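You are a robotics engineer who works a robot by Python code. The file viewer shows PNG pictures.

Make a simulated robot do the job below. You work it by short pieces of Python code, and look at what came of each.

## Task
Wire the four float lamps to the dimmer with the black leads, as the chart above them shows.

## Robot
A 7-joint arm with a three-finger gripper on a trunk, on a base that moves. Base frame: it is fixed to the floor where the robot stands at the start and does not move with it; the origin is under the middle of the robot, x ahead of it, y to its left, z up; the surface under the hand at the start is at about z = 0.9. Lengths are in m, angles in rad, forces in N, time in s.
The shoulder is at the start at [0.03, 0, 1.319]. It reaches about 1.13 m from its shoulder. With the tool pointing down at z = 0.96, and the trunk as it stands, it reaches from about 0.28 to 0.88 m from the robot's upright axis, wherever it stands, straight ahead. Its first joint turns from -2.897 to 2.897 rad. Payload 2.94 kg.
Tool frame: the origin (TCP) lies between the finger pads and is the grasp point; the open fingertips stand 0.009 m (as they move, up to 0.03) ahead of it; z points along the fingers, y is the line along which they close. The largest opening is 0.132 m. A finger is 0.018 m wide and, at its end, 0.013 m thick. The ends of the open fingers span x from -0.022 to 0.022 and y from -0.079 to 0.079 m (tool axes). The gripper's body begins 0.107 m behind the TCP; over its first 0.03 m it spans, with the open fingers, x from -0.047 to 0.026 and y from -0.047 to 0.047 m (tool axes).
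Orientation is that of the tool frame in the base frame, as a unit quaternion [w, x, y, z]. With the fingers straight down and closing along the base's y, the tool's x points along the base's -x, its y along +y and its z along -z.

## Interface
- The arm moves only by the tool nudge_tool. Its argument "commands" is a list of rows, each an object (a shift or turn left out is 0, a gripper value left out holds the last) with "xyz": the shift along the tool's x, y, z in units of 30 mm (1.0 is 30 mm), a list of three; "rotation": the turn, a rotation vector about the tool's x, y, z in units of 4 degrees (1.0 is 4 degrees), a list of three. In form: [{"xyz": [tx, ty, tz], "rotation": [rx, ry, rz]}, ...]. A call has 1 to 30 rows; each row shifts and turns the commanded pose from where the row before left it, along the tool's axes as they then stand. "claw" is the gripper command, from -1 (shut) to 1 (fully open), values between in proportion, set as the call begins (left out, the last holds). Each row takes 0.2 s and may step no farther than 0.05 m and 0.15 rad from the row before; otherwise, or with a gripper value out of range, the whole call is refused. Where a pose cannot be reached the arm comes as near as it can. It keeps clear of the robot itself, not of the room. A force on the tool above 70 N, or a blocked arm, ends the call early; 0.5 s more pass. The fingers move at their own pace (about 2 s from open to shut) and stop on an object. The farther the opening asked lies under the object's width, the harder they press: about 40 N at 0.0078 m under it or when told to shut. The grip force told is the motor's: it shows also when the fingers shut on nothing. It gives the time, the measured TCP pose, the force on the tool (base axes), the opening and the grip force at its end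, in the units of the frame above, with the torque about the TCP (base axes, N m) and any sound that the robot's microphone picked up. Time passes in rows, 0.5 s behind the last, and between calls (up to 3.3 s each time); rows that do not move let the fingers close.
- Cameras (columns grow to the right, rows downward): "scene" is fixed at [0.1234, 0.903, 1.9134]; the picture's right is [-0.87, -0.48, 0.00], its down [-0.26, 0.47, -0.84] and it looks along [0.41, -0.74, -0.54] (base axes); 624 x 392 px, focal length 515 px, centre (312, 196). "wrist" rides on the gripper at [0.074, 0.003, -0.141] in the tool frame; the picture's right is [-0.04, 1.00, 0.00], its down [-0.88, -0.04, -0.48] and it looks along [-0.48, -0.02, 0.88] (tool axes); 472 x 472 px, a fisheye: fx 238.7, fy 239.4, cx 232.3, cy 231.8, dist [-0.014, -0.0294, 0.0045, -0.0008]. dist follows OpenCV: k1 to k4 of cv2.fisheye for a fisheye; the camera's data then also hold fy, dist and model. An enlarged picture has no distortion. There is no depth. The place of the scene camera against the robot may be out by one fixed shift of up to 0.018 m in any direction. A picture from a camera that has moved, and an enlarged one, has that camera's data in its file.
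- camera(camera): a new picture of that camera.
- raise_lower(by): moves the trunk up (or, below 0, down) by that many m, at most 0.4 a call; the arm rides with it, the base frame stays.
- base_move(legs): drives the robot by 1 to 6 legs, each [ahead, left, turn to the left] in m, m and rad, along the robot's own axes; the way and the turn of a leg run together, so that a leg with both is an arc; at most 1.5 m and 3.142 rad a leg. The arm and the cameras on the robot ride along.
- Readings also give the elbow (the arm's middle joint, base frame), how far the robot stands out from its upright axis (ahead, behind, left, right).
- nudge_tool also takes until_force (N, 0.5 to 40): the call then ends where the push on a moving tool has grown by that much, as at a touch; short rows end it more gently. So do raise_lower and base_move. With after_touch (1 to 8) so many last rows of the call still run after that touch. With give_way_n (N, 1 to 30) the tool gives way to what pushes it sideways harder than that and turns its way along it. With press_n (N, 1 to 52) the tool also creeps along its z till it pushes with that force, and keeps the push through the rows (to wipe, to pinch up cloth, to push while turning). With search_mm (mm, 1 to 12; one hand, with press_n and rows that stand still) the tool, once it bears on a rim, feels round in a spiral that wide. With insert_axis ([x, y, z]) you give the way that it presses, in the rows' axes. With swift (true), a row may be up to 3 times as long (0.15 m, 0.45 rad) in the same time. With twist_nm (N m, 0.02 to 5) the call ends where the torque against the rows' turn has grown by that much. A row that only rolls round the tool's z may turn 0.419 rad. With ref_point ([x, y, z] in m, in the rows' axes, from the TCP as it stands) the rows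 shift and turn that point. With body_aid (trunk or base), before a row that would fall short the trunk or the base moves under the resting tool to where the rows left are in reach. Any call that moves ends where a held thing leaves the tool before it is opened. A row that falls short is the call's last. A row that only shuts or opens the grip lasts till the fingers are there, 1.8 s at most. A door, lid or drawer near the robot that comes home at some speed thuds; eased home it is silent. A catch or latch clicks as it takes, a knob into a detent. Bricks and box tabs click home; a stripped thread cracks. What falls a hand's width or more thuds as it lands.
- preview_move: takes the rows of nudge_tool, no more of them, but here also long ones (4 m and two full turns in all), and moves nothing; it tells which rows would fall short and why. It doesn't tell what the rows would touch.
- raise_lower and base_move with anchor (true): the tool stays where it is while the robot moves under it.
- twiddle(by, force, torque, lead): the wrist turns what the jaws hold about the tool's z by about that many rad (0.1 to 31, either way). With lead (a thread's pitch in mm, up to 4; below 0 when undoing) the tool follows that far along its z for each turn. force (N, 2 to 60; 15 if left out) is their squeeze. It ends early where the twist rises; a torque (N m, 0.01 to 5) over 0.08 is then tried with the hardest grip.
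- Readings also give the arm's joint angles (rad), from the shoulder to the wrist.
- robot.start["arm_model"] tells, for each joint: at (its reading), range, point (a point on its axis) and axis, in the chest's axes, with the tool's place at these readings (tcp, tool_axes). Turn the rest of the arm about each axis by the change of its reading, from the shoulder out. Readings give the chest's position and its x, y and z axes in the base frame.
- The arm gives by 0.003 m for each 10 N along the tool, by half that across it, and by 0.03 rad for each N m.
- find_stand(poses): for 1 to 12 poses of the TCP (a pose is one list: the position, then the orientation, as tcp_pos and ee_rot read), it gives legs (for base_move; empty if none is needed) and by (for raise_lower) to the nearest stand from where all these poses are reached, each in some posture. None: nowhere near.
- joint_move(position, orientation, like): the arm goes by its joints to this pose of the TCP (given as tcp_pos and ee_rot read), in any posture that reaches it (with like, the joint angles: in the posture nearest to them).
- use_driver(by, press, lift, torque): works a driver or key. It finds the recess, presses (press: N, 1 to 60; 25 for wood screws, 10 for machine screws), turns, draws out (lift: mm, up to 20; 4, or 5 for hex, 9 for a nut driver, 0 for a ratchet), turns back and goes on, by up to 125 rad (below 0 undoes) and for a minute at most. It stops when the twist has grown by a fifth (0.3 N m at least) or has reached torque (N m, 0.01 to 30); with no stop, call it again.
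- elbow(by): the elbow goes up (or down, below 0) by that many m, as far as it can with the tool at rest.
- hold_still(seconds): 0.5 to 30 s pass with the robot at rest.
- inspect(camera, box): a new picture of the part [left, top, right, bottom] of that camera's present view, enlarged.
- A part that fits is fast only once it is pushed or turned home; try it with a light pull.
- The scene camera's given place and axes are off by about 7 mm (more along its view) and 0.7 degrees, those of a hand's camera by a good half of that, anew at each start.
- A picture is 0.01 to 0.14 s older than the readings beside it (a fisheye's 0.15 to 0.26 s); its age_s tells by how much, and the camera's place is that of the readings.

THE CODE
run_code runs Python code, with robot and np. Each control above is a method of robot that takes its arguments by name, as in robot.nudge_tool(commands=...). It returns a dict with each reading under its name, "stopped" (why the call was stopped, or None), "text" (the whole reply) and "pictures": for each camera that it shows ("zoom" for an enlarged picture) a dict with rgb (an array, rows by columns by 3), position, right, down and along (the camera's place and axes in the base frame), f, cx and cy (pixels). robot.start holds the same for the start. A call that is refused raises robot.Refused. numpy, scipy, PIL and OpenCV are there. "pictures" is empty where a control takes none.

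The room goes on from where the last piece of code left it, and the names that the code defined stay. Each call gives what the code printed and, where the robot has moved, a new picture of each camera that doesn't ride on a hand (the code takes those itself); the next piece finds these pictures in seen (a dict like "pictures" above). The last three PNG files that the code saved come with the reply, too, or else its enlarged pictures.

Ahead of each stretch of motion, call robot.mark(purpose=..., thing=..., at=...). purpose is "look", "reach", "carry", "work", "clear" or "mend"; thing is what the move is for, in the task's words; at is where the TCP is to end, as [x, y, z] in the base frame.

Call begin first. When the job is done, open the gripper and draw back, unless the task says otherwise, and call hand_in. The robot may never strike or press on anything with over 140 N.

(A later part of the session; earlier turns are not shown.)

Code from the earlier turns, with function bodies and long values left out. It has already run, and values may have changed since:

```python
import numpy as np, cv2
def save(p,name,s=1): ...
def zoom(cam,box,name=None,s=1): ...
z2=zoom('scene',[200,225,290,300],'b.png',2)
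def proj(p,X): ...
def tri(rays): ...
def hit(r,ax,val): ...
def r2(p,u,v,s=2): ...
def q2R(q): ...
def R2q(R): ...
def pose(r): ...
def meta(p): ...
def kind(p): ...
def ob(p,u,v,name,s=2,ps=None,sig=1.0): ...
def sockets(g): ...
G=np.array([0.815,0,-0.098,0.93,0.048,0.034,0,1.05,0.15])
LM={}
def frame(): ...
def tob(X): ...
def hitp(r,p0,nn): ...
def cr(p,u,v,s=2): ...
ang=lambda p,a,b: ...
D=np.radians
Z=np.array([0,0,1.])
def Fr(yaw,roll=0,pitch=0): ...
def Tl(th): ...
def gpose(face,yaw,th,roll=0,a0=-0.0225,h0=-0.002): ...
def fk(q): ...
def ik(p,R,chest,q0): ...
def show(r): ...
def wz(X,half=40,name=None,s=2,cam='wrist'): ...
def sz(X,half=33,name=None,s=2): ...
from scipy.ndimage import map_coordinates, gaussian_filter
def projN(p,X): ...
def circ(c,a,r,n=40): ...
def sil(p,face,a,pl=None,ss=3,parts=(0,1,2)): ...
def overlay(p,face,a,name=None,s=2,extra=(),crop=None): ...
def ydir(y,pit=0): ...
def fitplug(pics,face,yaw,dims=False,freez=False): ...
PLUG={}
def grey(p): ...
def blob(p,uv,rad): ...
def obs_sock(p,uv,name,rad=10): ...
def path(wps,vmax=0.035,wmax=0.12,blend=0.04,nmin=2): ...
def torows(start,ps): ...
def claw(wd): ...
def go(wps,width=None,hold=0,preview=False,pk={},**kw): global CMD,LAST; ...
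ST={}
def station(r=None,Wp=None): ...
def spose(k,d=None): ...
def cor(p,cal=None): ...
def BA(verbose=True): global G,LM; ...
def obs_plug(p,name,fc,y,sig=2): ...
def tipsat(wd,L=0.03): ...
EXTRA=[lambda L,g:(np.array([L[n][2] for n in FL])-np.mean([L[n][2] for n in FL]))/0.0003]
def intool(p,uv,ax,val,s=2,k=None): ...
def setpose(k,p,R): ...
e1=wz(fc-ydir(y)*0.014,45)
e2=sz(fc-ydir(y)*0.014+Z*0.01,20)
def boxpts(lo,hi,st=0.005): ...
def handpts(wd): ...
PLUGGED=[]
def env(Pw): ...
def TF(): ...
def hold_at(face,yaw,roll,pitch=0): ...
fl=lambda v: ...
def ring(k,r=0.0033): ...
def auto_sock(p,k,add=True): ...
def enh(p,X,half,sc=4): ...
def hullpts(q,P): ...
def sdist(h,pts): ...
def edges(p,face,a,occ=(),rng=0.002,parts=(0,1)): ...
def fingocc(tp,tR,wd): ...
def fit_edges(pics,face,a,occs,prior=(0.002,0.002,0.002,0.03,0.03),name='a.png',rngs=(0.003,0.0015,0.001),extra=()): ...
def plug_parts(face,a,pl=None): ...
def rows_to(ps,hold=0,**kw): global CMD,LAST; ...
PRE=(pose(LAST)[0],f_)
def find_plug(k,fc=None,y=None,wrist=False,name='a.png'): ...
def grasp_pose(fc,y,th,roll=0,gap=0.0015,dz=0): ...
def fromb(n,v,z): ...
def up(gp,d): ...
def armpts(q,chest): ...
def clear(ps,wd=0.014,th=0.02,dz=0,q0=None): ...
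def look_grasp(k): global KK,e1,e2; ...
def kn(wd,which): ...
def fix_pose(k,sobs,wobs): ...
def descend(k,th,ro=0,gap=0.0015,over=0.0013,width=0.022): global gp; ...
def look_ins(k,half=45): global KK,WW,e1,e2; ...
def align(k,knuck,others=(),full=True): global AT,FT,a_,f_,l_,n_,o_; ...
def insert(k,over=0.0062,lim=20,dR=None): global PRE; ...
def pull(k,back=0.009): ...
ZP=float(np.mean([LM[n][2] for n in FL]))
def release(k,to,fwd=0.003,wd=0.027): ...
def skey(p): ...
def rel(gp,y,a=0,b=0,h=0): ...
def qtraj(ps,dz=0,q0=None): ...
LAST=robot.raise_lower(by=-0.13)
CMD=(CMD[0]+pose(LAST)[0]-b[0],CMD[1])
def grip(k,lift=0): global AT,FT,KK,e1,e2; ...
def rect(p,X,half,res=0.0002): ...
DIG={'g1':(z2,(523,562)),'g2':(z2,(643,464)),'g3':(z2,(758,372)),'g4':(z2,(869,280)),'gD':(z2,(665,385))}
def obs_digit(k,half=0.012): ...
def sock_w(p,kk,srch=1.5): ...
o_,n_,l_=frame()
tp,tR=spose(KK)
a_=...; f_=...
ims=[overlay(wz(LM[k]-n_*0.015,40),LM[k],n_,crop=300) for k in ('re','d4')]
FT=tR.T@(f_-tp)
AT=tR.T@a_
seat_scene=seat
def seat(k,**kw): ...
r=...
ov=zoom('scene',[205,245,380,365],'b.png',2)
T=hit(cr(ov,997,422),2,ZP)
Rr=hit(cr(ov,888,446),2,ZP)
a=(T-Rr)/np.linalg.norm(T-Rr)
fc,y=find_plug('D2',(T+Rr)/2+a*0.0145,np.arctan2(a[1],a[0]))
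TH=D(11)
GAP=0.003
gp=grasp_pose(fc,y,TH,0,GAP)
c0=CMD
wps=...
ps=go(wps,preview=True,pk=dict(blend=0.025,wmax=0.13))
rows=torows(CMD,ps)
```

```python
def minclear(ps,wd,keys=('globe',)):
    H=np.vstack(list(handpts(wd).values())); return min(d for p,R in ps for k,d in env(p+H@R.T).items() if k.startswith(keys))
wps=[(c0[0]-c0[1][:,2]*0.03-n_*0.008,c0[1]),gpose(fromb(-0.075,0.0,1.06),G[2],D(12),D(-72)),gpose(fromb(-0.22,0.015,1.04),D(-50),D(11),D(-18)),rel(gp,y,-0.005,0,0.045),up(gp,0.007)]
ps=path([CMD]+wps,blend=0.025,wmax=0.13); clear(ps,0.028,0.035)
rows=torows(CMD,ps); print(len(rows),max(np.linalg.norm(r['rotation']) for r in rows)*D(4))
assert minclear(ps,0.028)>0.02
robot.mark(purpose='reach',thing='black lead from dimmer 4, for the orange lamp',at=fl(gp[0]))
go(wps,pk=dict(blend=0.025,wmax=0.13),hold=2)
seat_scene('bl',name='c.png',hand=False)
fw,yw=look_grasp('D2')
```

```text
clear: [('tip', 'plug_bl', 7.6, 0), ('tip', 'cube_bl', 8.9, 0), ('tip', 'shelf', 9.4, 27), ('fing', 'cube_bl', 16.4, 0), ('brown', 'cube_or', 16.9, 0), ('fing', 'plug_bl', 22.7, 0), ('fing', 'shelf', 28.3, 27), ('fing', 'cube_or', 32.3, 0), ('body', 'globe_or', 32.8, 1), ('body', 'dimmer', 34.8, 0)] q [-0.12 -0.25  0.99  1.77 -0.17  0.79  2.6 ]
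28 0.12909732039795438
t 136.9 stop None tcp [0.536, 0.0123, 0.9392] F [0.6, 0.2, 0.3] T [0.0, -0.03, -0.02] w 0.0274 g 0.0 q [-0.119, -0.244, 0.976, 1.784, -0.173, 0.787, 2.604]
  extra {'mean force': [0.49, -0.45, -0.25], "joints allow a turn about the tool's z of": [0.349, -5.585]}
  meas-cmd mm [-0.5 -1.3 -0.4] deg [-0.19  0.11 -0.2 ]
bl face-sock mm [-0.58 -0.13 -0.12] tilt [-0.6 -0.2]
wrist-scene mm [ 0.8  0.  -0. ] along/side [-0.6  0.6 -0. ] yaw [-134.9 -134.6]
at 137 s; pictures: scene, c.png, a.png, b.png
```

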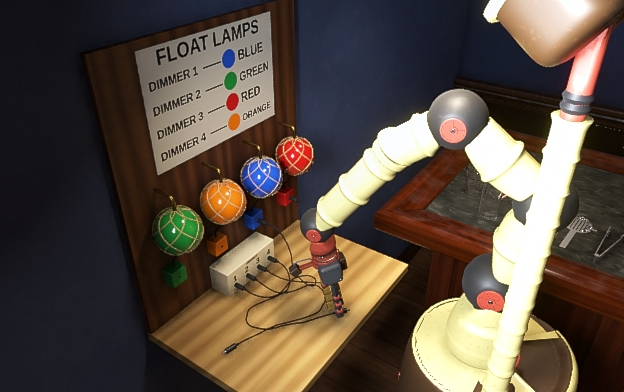

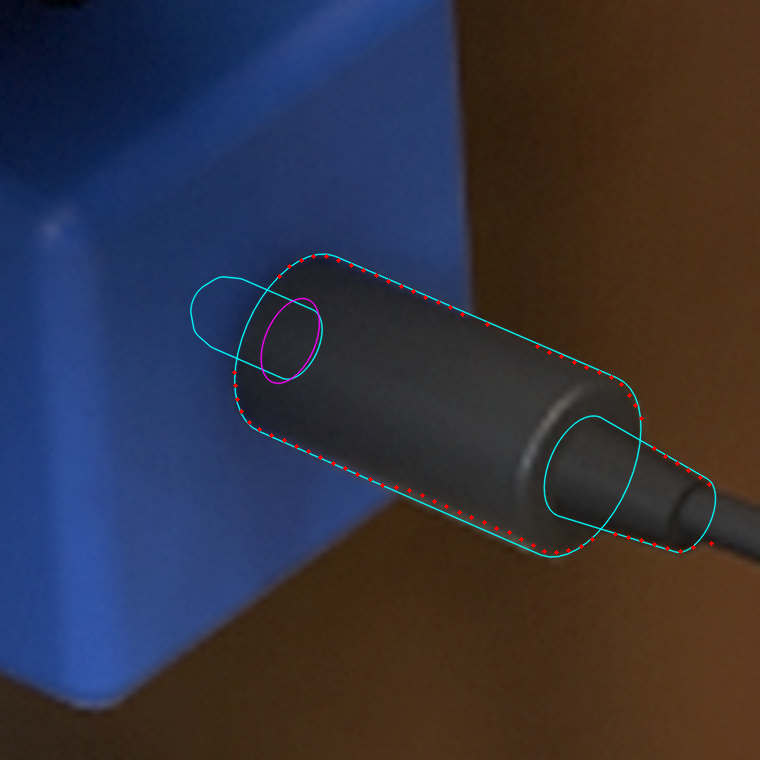

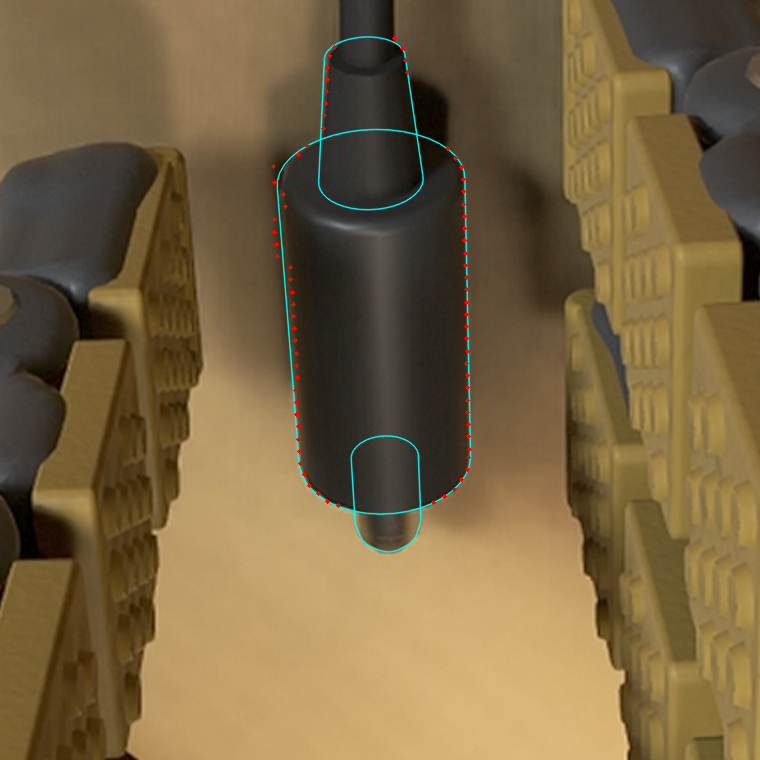

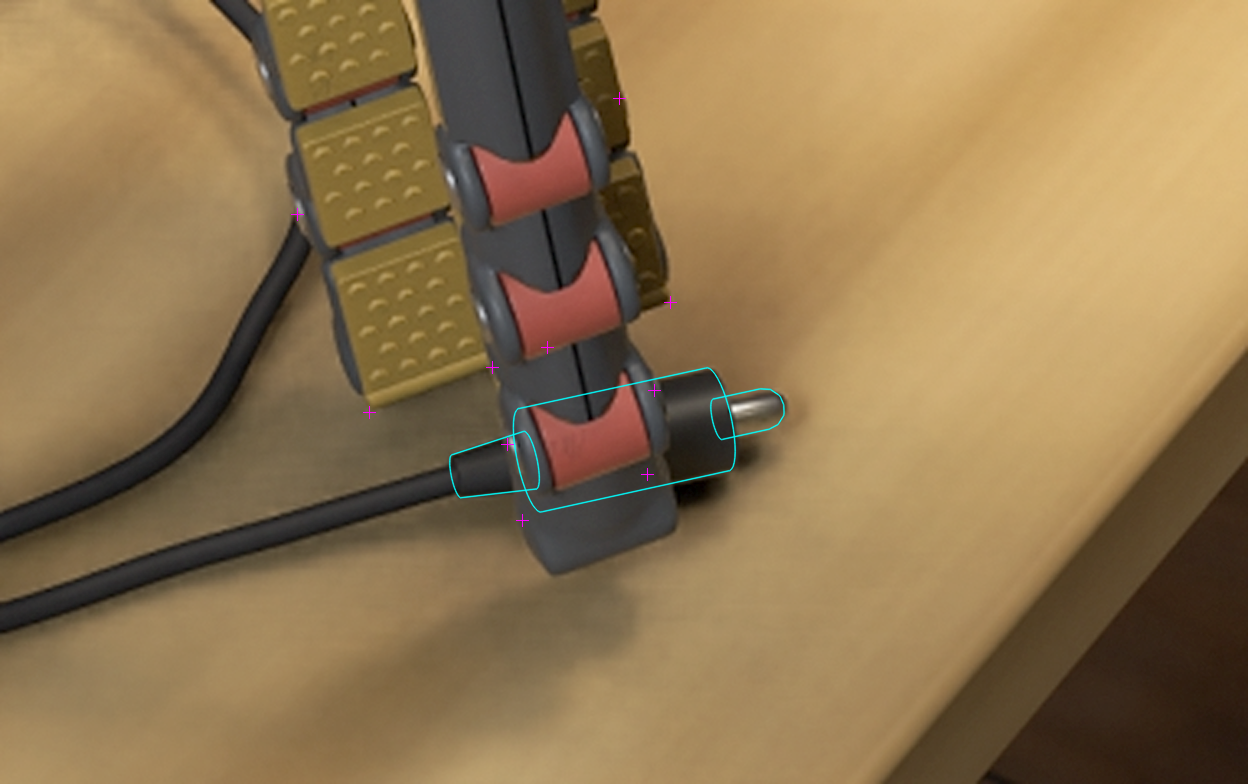

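```python
for k in ('d1','d2','d3','d4','re','bl'): seat_scene(k,name=None,hand=False)
tp,tR=spose(KK); fc,y=PLUG['D2']; wd=LAST['gripper_width']
tp,tR=fix_pose(KK,[(e2,(511,444),kn(wd,'t3')),(e2,(483,318),kn(wd,'t2')),(e2,(300,212),kn(wd,'r3'))],[(tR.T@(fw-tp),fc)])
r=descend('D2',TH,0,GAP,over=0.001)
if 0.8<r['mean force'][2]<12:
    grip('D2')
    RD=D(-86)
    wps=[(CMD[0]+Z*0.035,CMD[1]),hold_at(fromb(-0.21,-0.005,1.005),G[2]-D(60),D(-12)),hold_at(fromb(-0.10,0.055,1.048),G[2]-D(5),D(-66)),hold_at(LM['or']-n_*0.06,G[2],RD),hold_at(LM['or']-n_*0.017,G[2],RD)]
    ps=go(wps,preview=True,pk=dict(blend=0.025,vmax=0.03,wmax=0.135)); clear(ps[1:],0.014,0.04); print(qtraj(ps)[::4].round(2))
    rows=torows(CMD,ps); print(max(np.linalg.norm(r['rotation']) for r in rows)*D(4),max(np.linalg.norm(r['xyz']) for r in rows)*0.03)
    clear([hold_at(LM['or'],G[2],RD)],0.027,0.035,0,qtraj(ps)[-1])
```

```text
d1 face-sock mm [0.06 0.09 0.07] tilt [0.  0.5]
d2 face-sock mm [ 0.14  0.09 -0.  ] tilt [-0.3  0.5]
d3 face-sock mm [ 0.09  0.15 -0.02] tilt [-0.1  0.5]
d4 face-sock mm [ 0.13  0.05 -0.05] tilt [ 0.3 -0.4]
re face-sock mm [ 0.12  0.1  -0.1 ] tilt [-0.5  0.6]
bl face-sock mm [-0.58 -0.12 -0.13] tilt [-0.6 -0.2]
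pose fix [-0.6  0.2  0.5 -0.3 -2.4  0.2] res 1.1
step [ 0.7  1.2 -8. ]
t 138.2 stop None tcp [0.5359, 0.0127, 0.9322] F [0.3, -0.7, 1.7] T [-0.07, -0.05, 0.0] w 0.0218 g 0.0 q [-0.122, -0.274, 1.037, 1.747, -0.171, 0.782, 2.606]
  extra {'mean force': [0.07, -0.13, 1.59], "joints allow a turn about the tool's z of": [0.349, -5.585]}
  meas-cmd mm [-1.3 -2.1  0.6] deg [-0.17 -0.25 -0.18]
t 139.6 stop None tcp [0.536, 0.0142, 0.933] F [-0.6, -0.2, 0.4] T [-0.02, -0.01, 0.04] w 0.0135 g 40.2 q [-0.122, -0.274, 1.038, 1.749, -0.171, 0.782, 2.608]
  extra {'mean force': [0.27, 0.06, 0.68], "joints allow a turn about the tool's z of": [0.349, -5.585]}
  meas-cmd mm [-1.2 -0.6  1.4] deg [-0.21 -0.15 -0.18]
FT [-0.025   0.0001  0.0317] AT [-0.9816  0.0001  0.1907]
26 every row is in reach
clear: [('tip', 'cube_or', 21.0, 24), ('fing', 'cube_or', 23.2, 24), ('brown', 'cube_gr', 23.2, 24), ('tip', 'shelf', 27.7, 0), ('body', 'globe_gr', 38.7, 24)] q [-0.53  0.81  0.55  0.97 -1.2   1.84  0.84]
[[-0.12 -0.26  1.02  1.73 -0.16  0.81  2.59]
 [-0.16 -0.25  0.94  1.7  -0.19  0.93  2.26]
 [-0.22 -0.2   0.88  1.65 -0.24  1.01  1.79]
 [-0.33 -0.04  0.81  1.52 -0.38  1.19  1.48]
 [-0.47  0.21  0.74  1.35 -0.62  1.47  1.28]
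 [-0.57  0.42  0.7   1.26 -0.9   1.65  1.03]
 [-0.54  0.78  0.57  1.   -1.19  1.84  0.85]]
0.13495183857582885 0.02869329661165833
clear: [('tip', 'cube_or', 4.0, 0), ('brown', 'cube_gr', 6.2, 0), ('fing', 'cube_or', 6.3, 0), ('fing', 'cube_gr', 25.2, 0), ('body', 'cube_gr', 25.5, 0), ('wrist', 'cube_gr', 27.5, 0), ('fing', 'dimmer', 34.5, 0)] q [-0.52  0.85  0.53  0.93 -1.22  1.84  0.8 ]
at 140 s; pictures: scene, a.png, b.png
```

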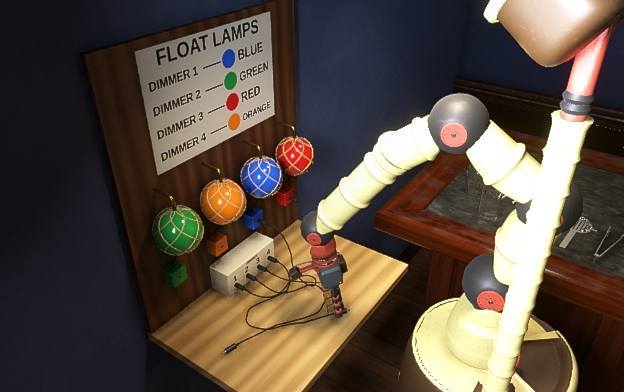

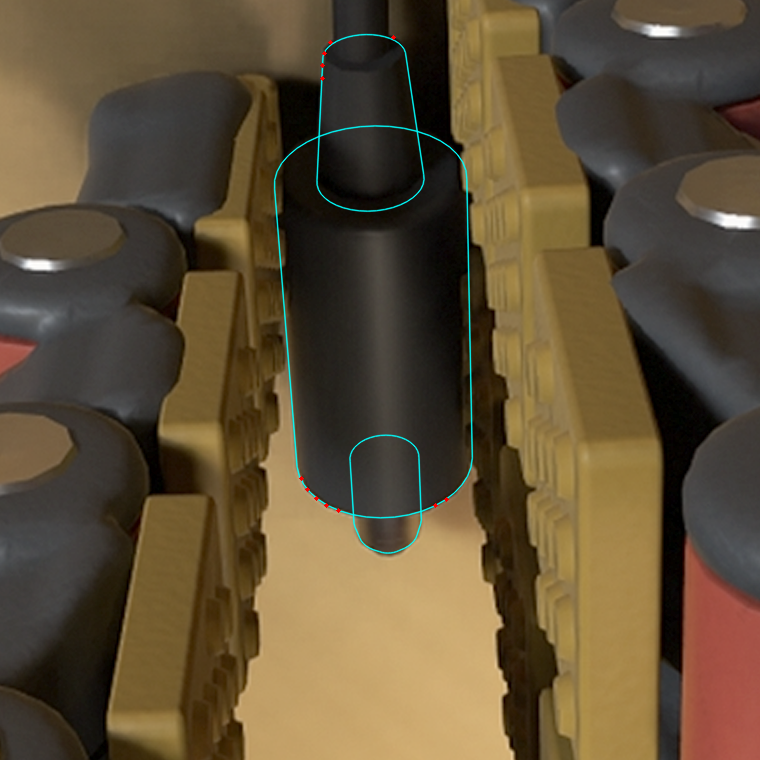

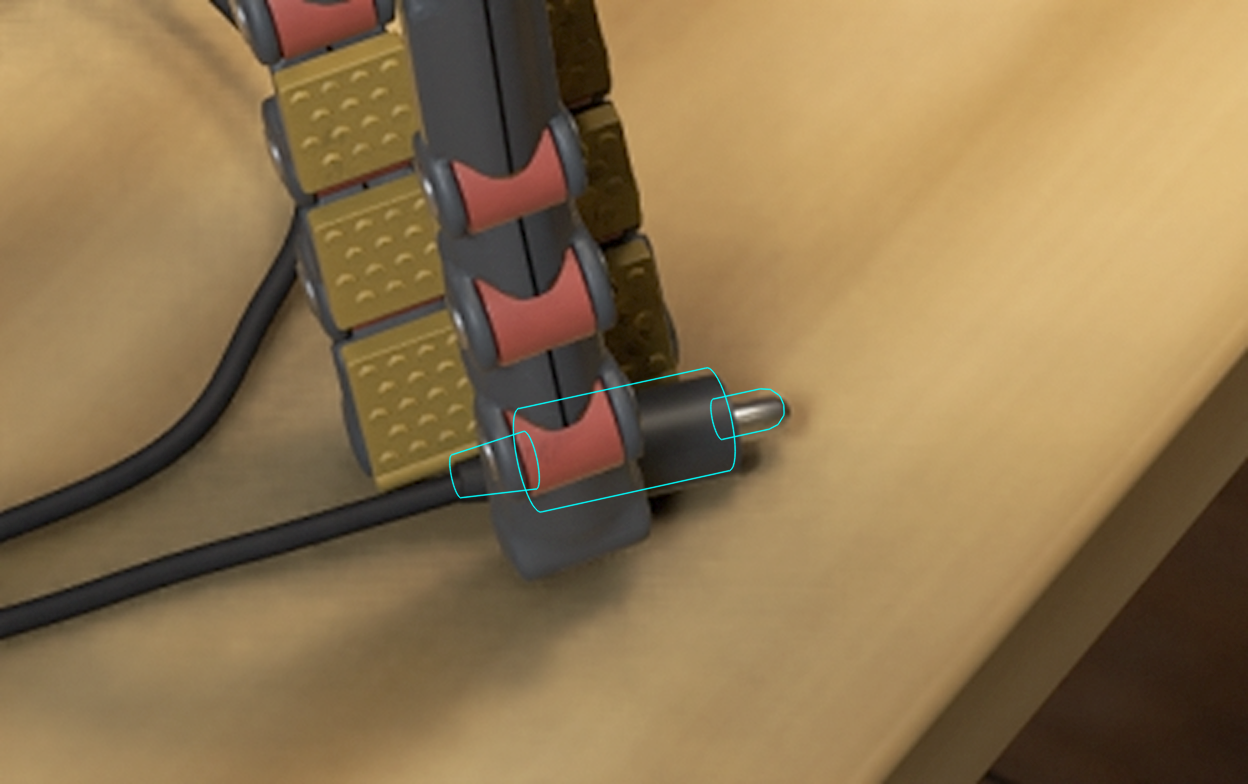

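```python
wps[-2]=hold_at(LM['or']-n_*0.06,G[2]+D(0.5),RD); wps[-1]=hold_at(LM['or']-n_*0.017,G[2]+D(0.5),RD)
clear([hold_at(LM['or'],G[2]+D(0.5),RD)],0.027,0.02,0,qtraj(ps)[-1])
robot.mark(purpose='carry',thing='black lead plug to the orange lamp',at=fl(wps[-1][0]))
go(wps,pk=dict(blend=0.025,vmax=0.03,wmax=0.135),hold=2)
look_ins('or')
```

```text
clear: [('tip', 'cube_or', 4.0, 0), ('fing', 'cube_or', 6.5, 0), ('brown', 'cube_gr', 7.5, 0)] q [-0.52  0.84  0.53  0.94 -1.22  1.84  0.81]
t 145.7 stop None tcp [0.8072, 0.0971, 1.0498] F [0.1, 0.1, 0.1] T [-0.01, -0.02, -0.02] w 0.0135 g 40.1 q [-0.534, 0.761, 0.581, 0.998, -1.197, 1.836, 0.853]
  extra {'mean force': [0.08, 0.1, -0.29], "joints allow a turn about the tool's z of": [2.269, -3.84]}
  meas-cmd mm [-0.5 -2.6  0.4] deg [-0.07  0.03 -0.27]
{'r3': array([816., 732.]), 'r2': array([714., 842.]), 't3': array([721., 473.]), 't2': array([616., 572.])}
at 146 s; pictures: scene, w.png, a.png, b.png
```

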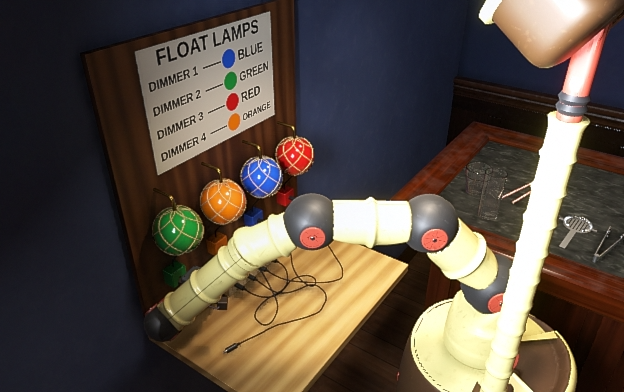

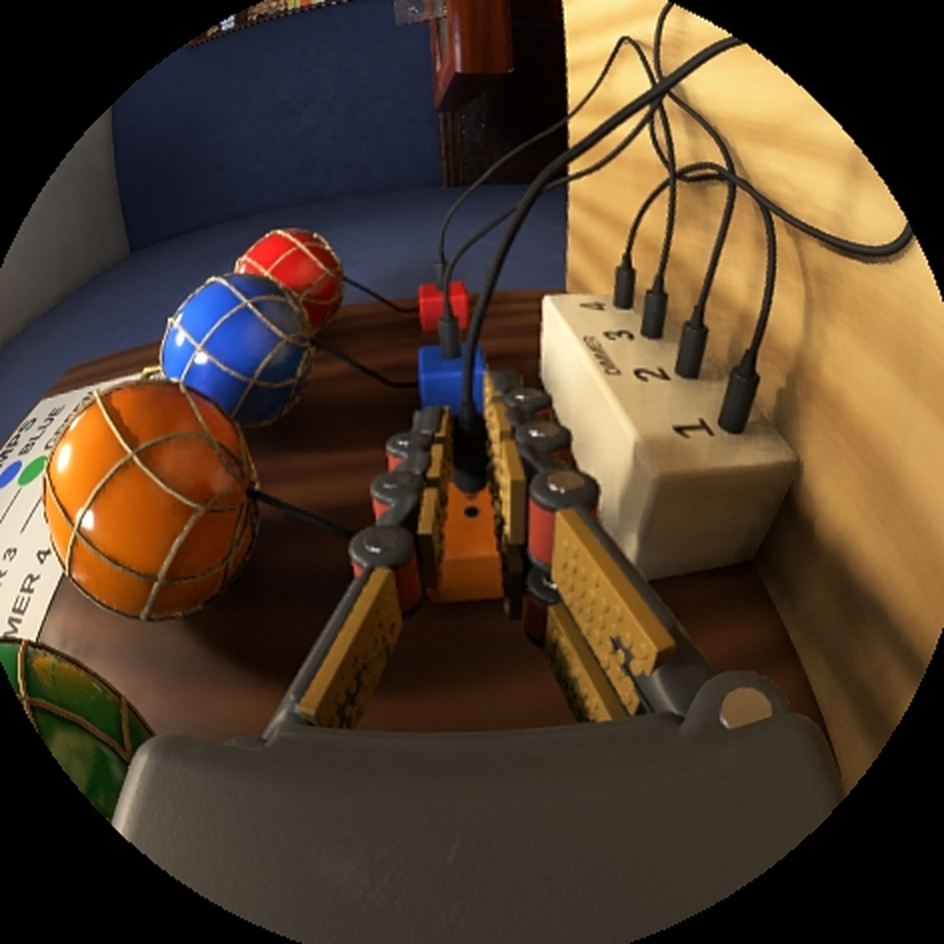

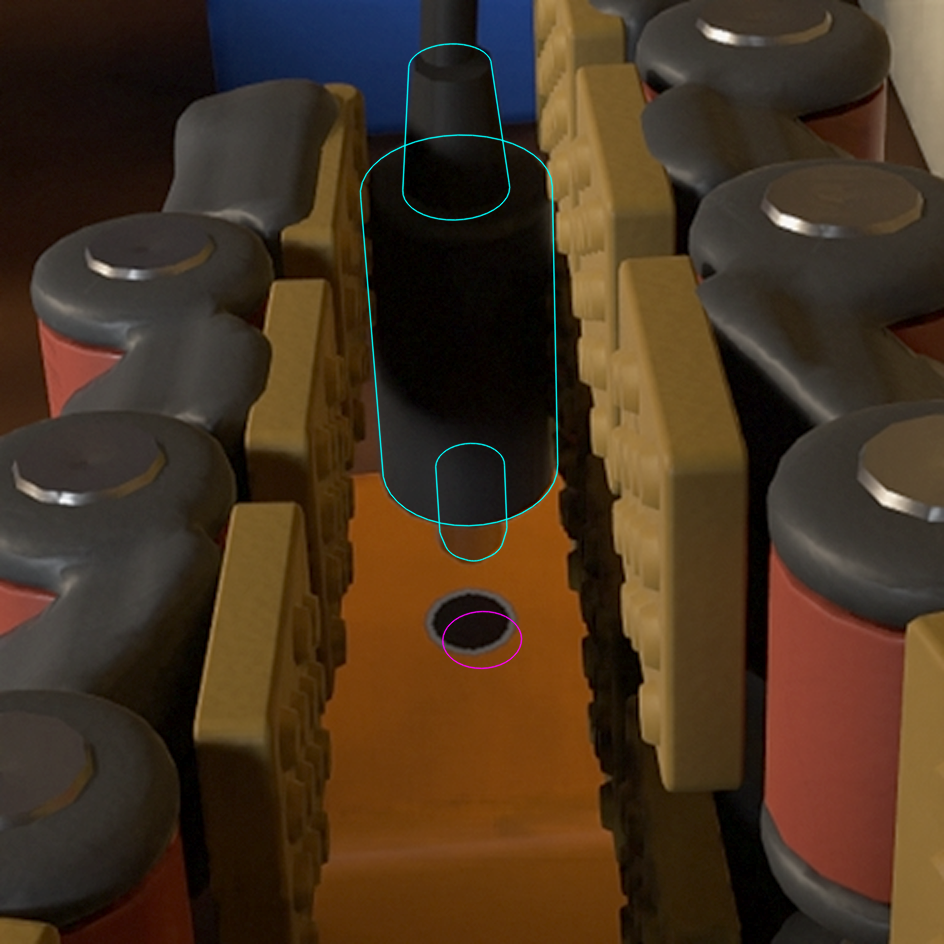

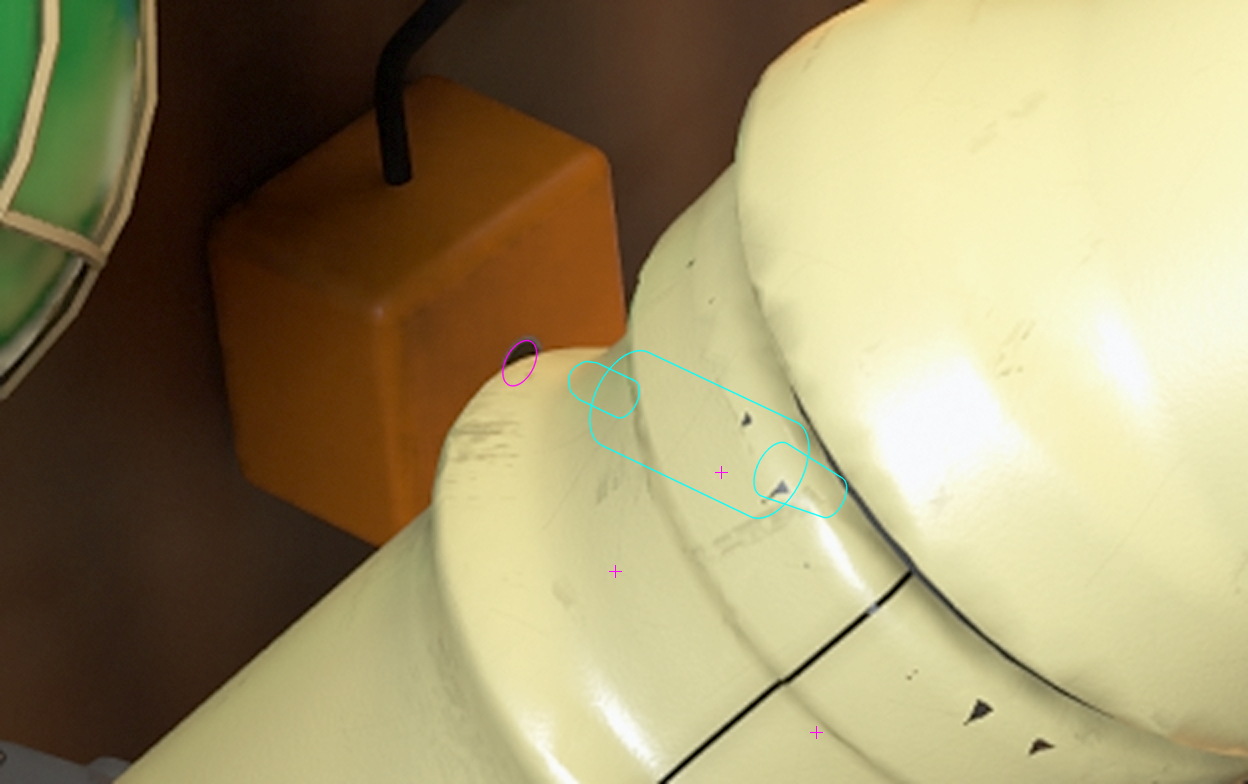

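```python
def align_w(k,digs,chk):
    global o_,n_,l_,f_,a_,FT,AT
    ims=[obs_digit(d) for d in digs]
    if ims: save(np.clip(np.hstack(ims)*150+150,0,255).astype(np.uint8),'c.png',2)
    sock_w(e1,k); BA(False); o_,n_,l_=frame(); tp,tR=spose(KK); print('d',ST[KK]['d']*1000,'true-cmd',(tob(tp)-tob(CMD[0]))*1000)
    f_,a_=fit_edges([e1],tp+tR@FT,tR@AT,[fingocc(tp,tR,0.014)],prior=(0.0005,0.0005,0.0005,0.015,0.01),rngs=(0.001,0.0007),extra=[ring(k)])
    print(FT,tR.T@(f_-tp),tR.T@a_); FT=tR.T@(f_-tp); AT=tR.T@a_
    print('face-sock',((tob(f_)-tob(LM[k]))*1000).round(2),'tip',((tob(f_+a_*.008)-tob(LM[k]))*1000).round(2),'tilt',np.degrees([a_@l_,a_[2]]).round(2))
    save(np.hstack([overlay(wz(LM[j]-n_*0.015,40),LM[j],n_,crop=300) for j in chk]),'b.png')
align_w('or',('g1','g2','g3','g4'),('bl','d1'))
```

```text
g1 shift mm [-2.   1.4] score 0.92
g2 shift mm [-1.8  0.2] score 0.92
g3 shift mm [-2.  -0.4] score 0.92
g4 shift mm [-2.  -1.6] score 0.98
or [470.7 622.3]
d [-0.7357  2.6696 -0.4282 -0.4686  1.4171 -1.1506] true-cmd [-1.329   0.3971 -0.2878]
[-0.025   0.0001  0.0317] [-0.0251  0.      0.0316] [-0.9822 -0.0058  0.1876]
face-sock [-18.27   0.7   -0.39] tip [-10.27   0.74  -0.35] tilt [0.25 0.24]
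at 146 s; pictures: c.png, a.png, b.png
```

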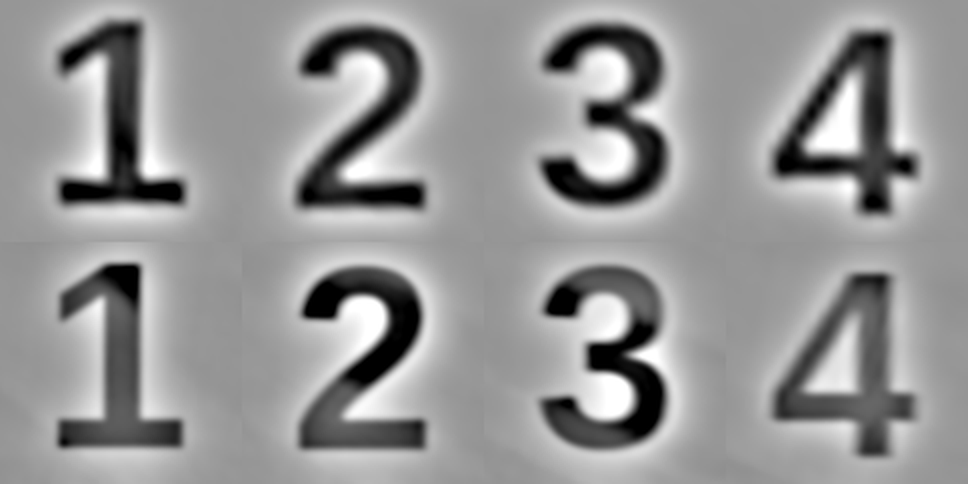

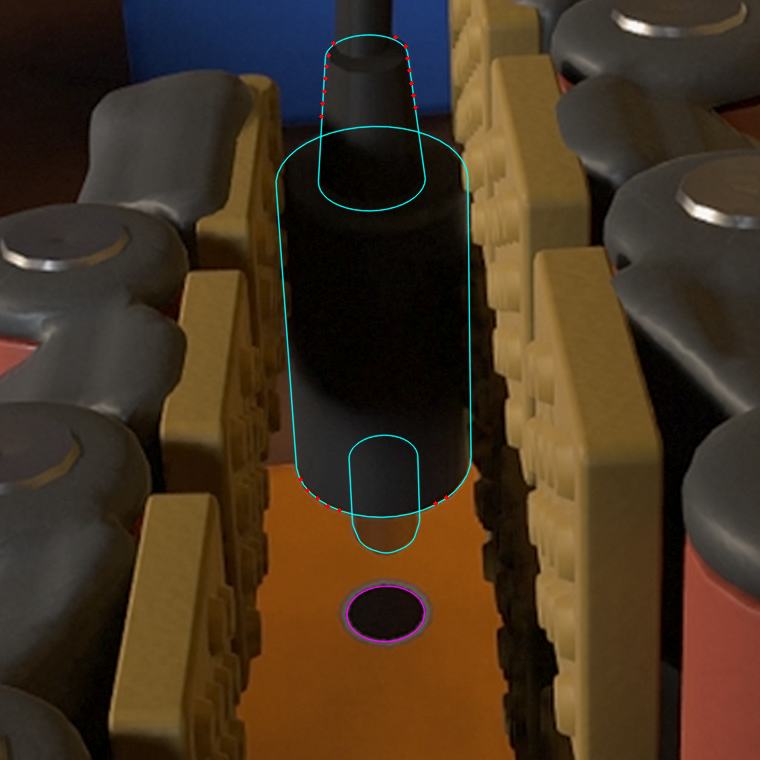

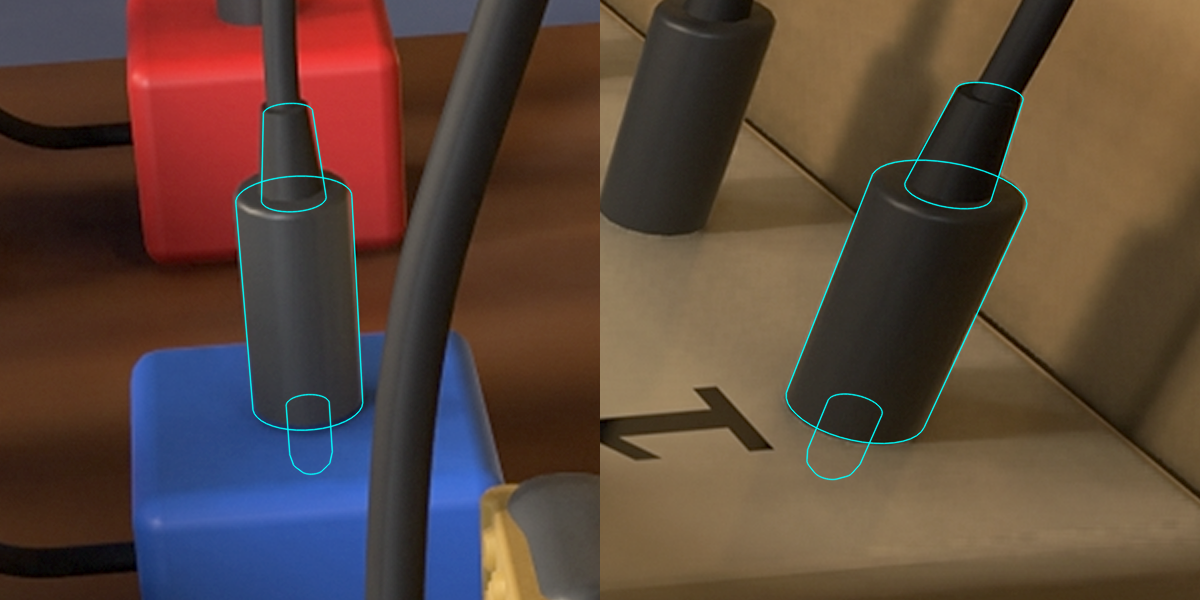

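```python
r=insert('or')
if r.get('heard')=='snap' and not r['stopped']:
    Fn=-np.array(r['mean force'])@n_
    r=pull('or',(Fn+2.5)/2700); PLUGGED.append('or')
ov=zoom('scene',[205,245,380,365],'b.png',2)
```

```text
t 149.1 stop None tcp [0.8261, 0.0951, 1.05] F [-19.0, 1.7, 2.2] T [0.01, 0.08, -0.47] w 0.0135 g 40.0 q [-0.513, 0.833, 0.534, 0.927, -1.213, 1.85, 0.801]
  extra {'mean force': [-18.32, 2.1, 0.81], "joints allow a turn about the tool's z of": [2.269, -3.84], 'heard': 'snap'}
  moved (n,l,z) mm [19.   0.1  0.2] meas-cmd (n,l,z) [-5.7 -1.8  0.3]
dist 0.01826567766795231
travel (n,l,z) mm [19.   0.1  0.2]
t 150.6 stop None tcp [0.8247, 0.094, 1.0495] F [4.3, 0.0, -1.0] T [0.03, 0.01, 0.14] w 0.0135 g 39.8 q [-0.52, 0.796, 0.555, 0.962, -1.218, 1.833, 0.824]
  extra {'mean force': [3.01, 0.41, -0.12], "joints allow a turn about the tool's z of": [2.269, -3.84]}
  moved (n,l,z) mm [-1.3 -1.2 -0.5] meas-cmd (n,l,z) [ 0.8 -3.1 -0.2]
travel (n,l,z) mm [17.7 -1.2 -0.3]
at 151 s; pictures: scene, b.png
```

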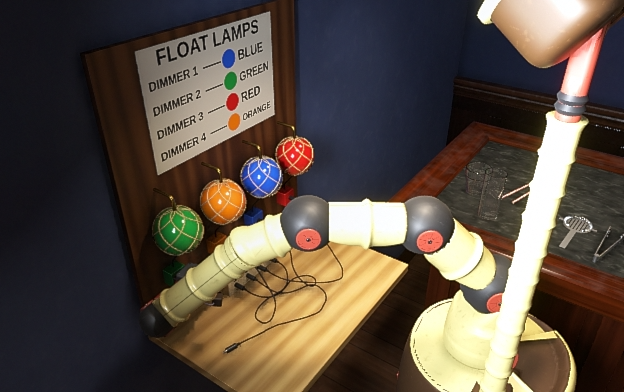

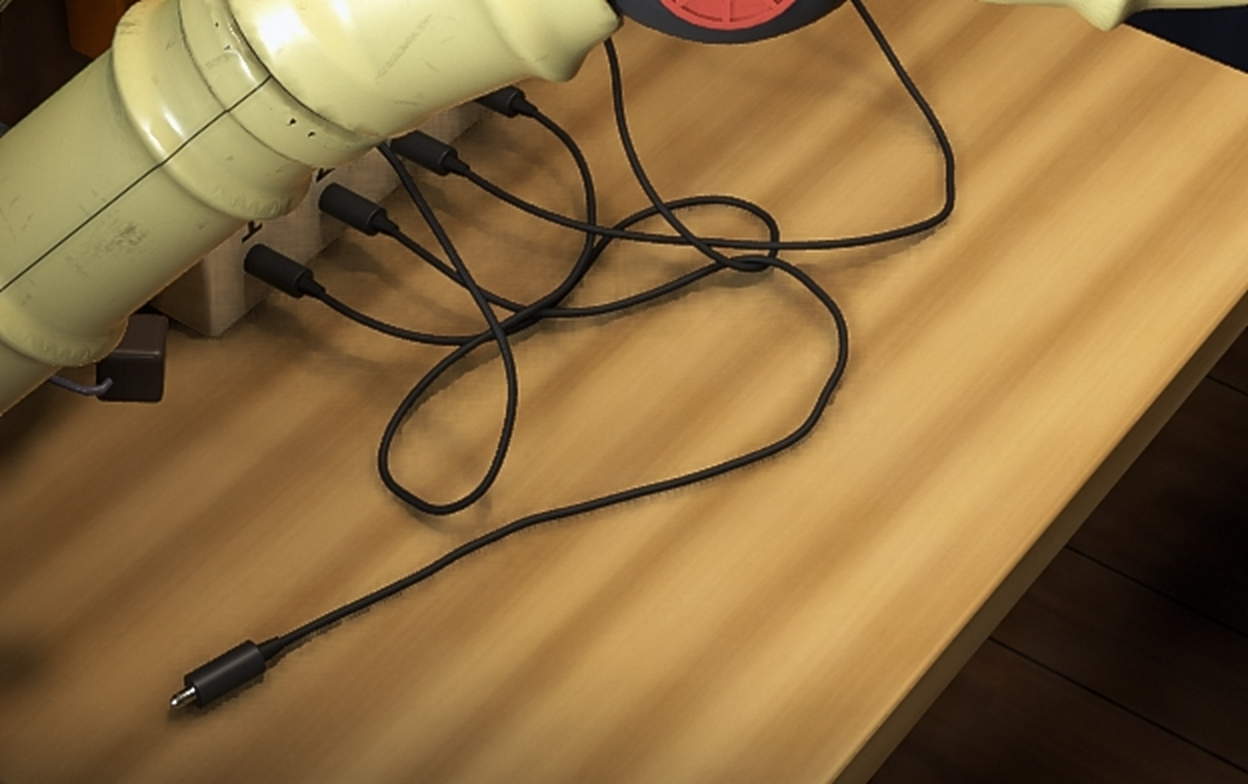

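```python
def depth_w(k,digs):
    global KK,o_,n_,l_
    KK=station(); [obs_digit(d) for d in digs]; BA(False); o_,n_,l_=frame(); tp,tR=spose(KK)
    print(k,'face-sock',((tob(tp+tR@FT)-tob(LM[k]))*1000).round(2))
depth_w('or',('g1','g2','g3','g4'))
T=hit(cr(ov,170,706),2,ZP);Rr=hit(cr(ov,279,643),2,ZP);a=(T-Rr)/np.linalg.norm(T-Rr)
fc,y=find_plug('B2',(T+Rr)/2+a*0.0145,np.arctan2(a[1],a[0]))
TH=D(10); GAP=0.002
gp=grasp_pose(fc,y,TH,0,GAP)
c0=(CMD[0]+n_*0.001,CMD[1])
wps=[(c0[0]-c0[1][:,2]*0.03-n_*0.008,c0[1]),gpose(fromb(-0.045,0.165,1.035),G[2]+D(8),D(11),D(-74)),gpose(fromb(-0.115,0.24,0.975),D(40),D(10),D(-18)),up(gp,0.03),up(gp,0.007)]
ps=go(wps,preview=True,pk=dict(blend=0.022,wmax=0.125)); clear(ps,0.028,0.04); print(qtraj(ps)[::3].round(2))
```

```text
g1 shift mm [0. 2.] score 0.89
g2 shift mm [0.  1.8] score 0.94
g3 shift mm [0.  1.6] score 0.92
g4 shift mm [0.  1.2] score 0.98
or face-sock [ 0.9  -1.77 -0.89]
B2 [0.7121 0.256  0.9063] 67.7 board [-0.1255  0.2466  0.9063]
20 every row is in reach
clear: [('tip', 'cube_or', 8.6, 0), ('tip', 'plug_or', 9.2, 0), ('tip', 'shelf', 9.4, 19), ('brown', 'cube_gr', 11.9, 0), ('fing', 'cube_or', 15.7, 0), ('fing', 'plug_or', 24.2, 0), ('fing', 'shelf', 28.4, 19), ('fing', 'cube_gr', 28.6, 0), ('body', 'cube_gr', 31.1, 0), ('fing', 'dimmer', 35.8, 0), ('body', 'globe_gr', 36.0, 0), ('wrist', 'cube_gr', 38.7, 0)] q [-0.34  0.19  0.68  1.56  0.23  0.61 -1.02]
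[[-0.54  0.82  0.55  0.94 -1.21  1.85  0.82]
 [-0.68  0.66  0.61  1.06 -1.07  1.72  0.9 ]
 [-0.71  0.41  0.68  1.25 -0.96  1.4   0.85]
 [-0.68  0.2   0.72  1.43 -0.85  1.04  0.68]
 [-0.58  0.06  0.71  1.59 -0.61  0.68  0.35]
 [-0.44  0.09  0.66  1.64 -0.12  0.54 -0.41]
 [-0.34  0.18  0.67  1.56  0.22  0.63 -1.01]]
at 151 s; pictures: scene, a.png
```

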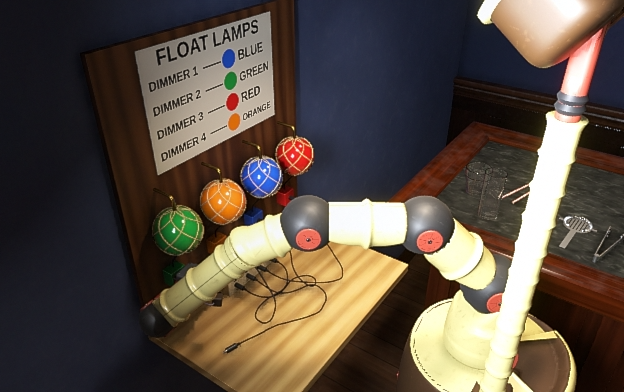

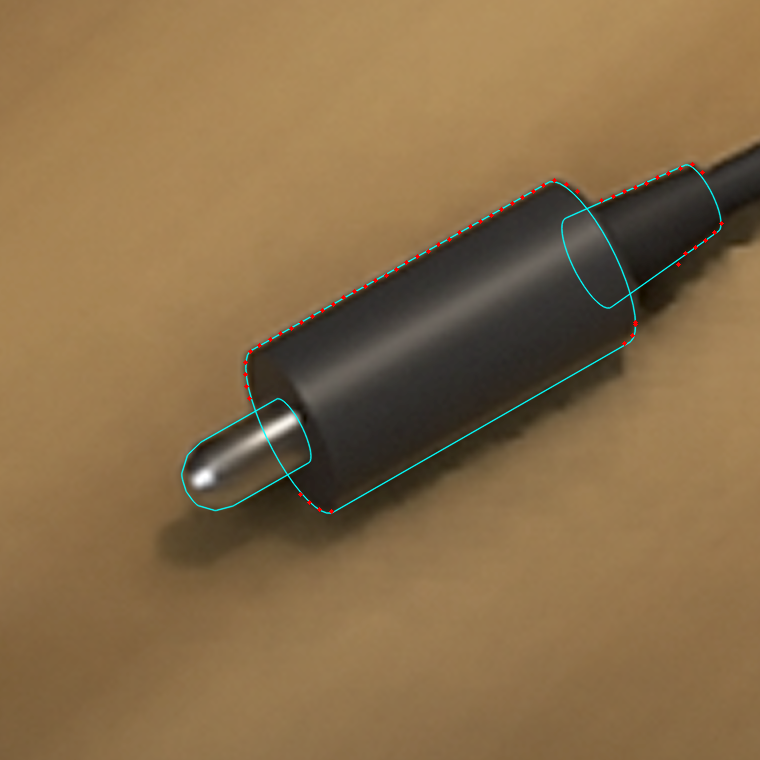

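```python
release('or',wps[0][0],fwd=0.001)
robot.mark(purpose='reach',thing='black lead from dimmer 2, for the green lamp',at=fl(gp[0]))
go(wps,pk=dict(blend=0.022,wmax=0.125),hold=2)
fw,yw=look_grasp('B2')
save(robot.camera(camera='wrist')['pictures']['wrist'],'w.png',2)
```

```text
t 151.5 stop None tcp [0.8243, 0.0943, 1.0495] F [-0.3, 0.3, 0.3] T [0.0, -0.02, -0.03] w 0.0273 g 0.1 q [-0.52, 0.799, 0.553, 0.96, -1.218, 1.833, 0.82]
  extra {'mean force': [0.3, -0.29, -0.21], "joints allow a turn about the tool's z of": [2.269, -3.84]}
  moved (n,l,z) mm [-0.4  0.3  0. ] meas-cmd (n,l,z) [-0.7 -2.8 -0.2]
t 156.1 stop None tcp [0.7011, 0.2274, 0.9389] F [0.7, -0.3, -0.5] T [0.02, 0.0, -0.02] w 0.0273 g 0.0 q [-0.344, 0.202, 0.644, 1.59, 0.236, 0.593, -1.021]
  extra {'mean force': [0.15, 0.04, -0.33], "joints allow a turn about the tool's z of": [4.014, -1.92]}
  meas-cmd mm [-0.  -2.  -0.4] deg [-0.01 -0.07 -0.27]
wrist-scene mm [-0.3 -1.5 -0. ] along/side [-1.5 -0.3 -0. ] yaw [68.  67.7]
at 156 s; pictures: scene, a.png, b.png, w.png
```

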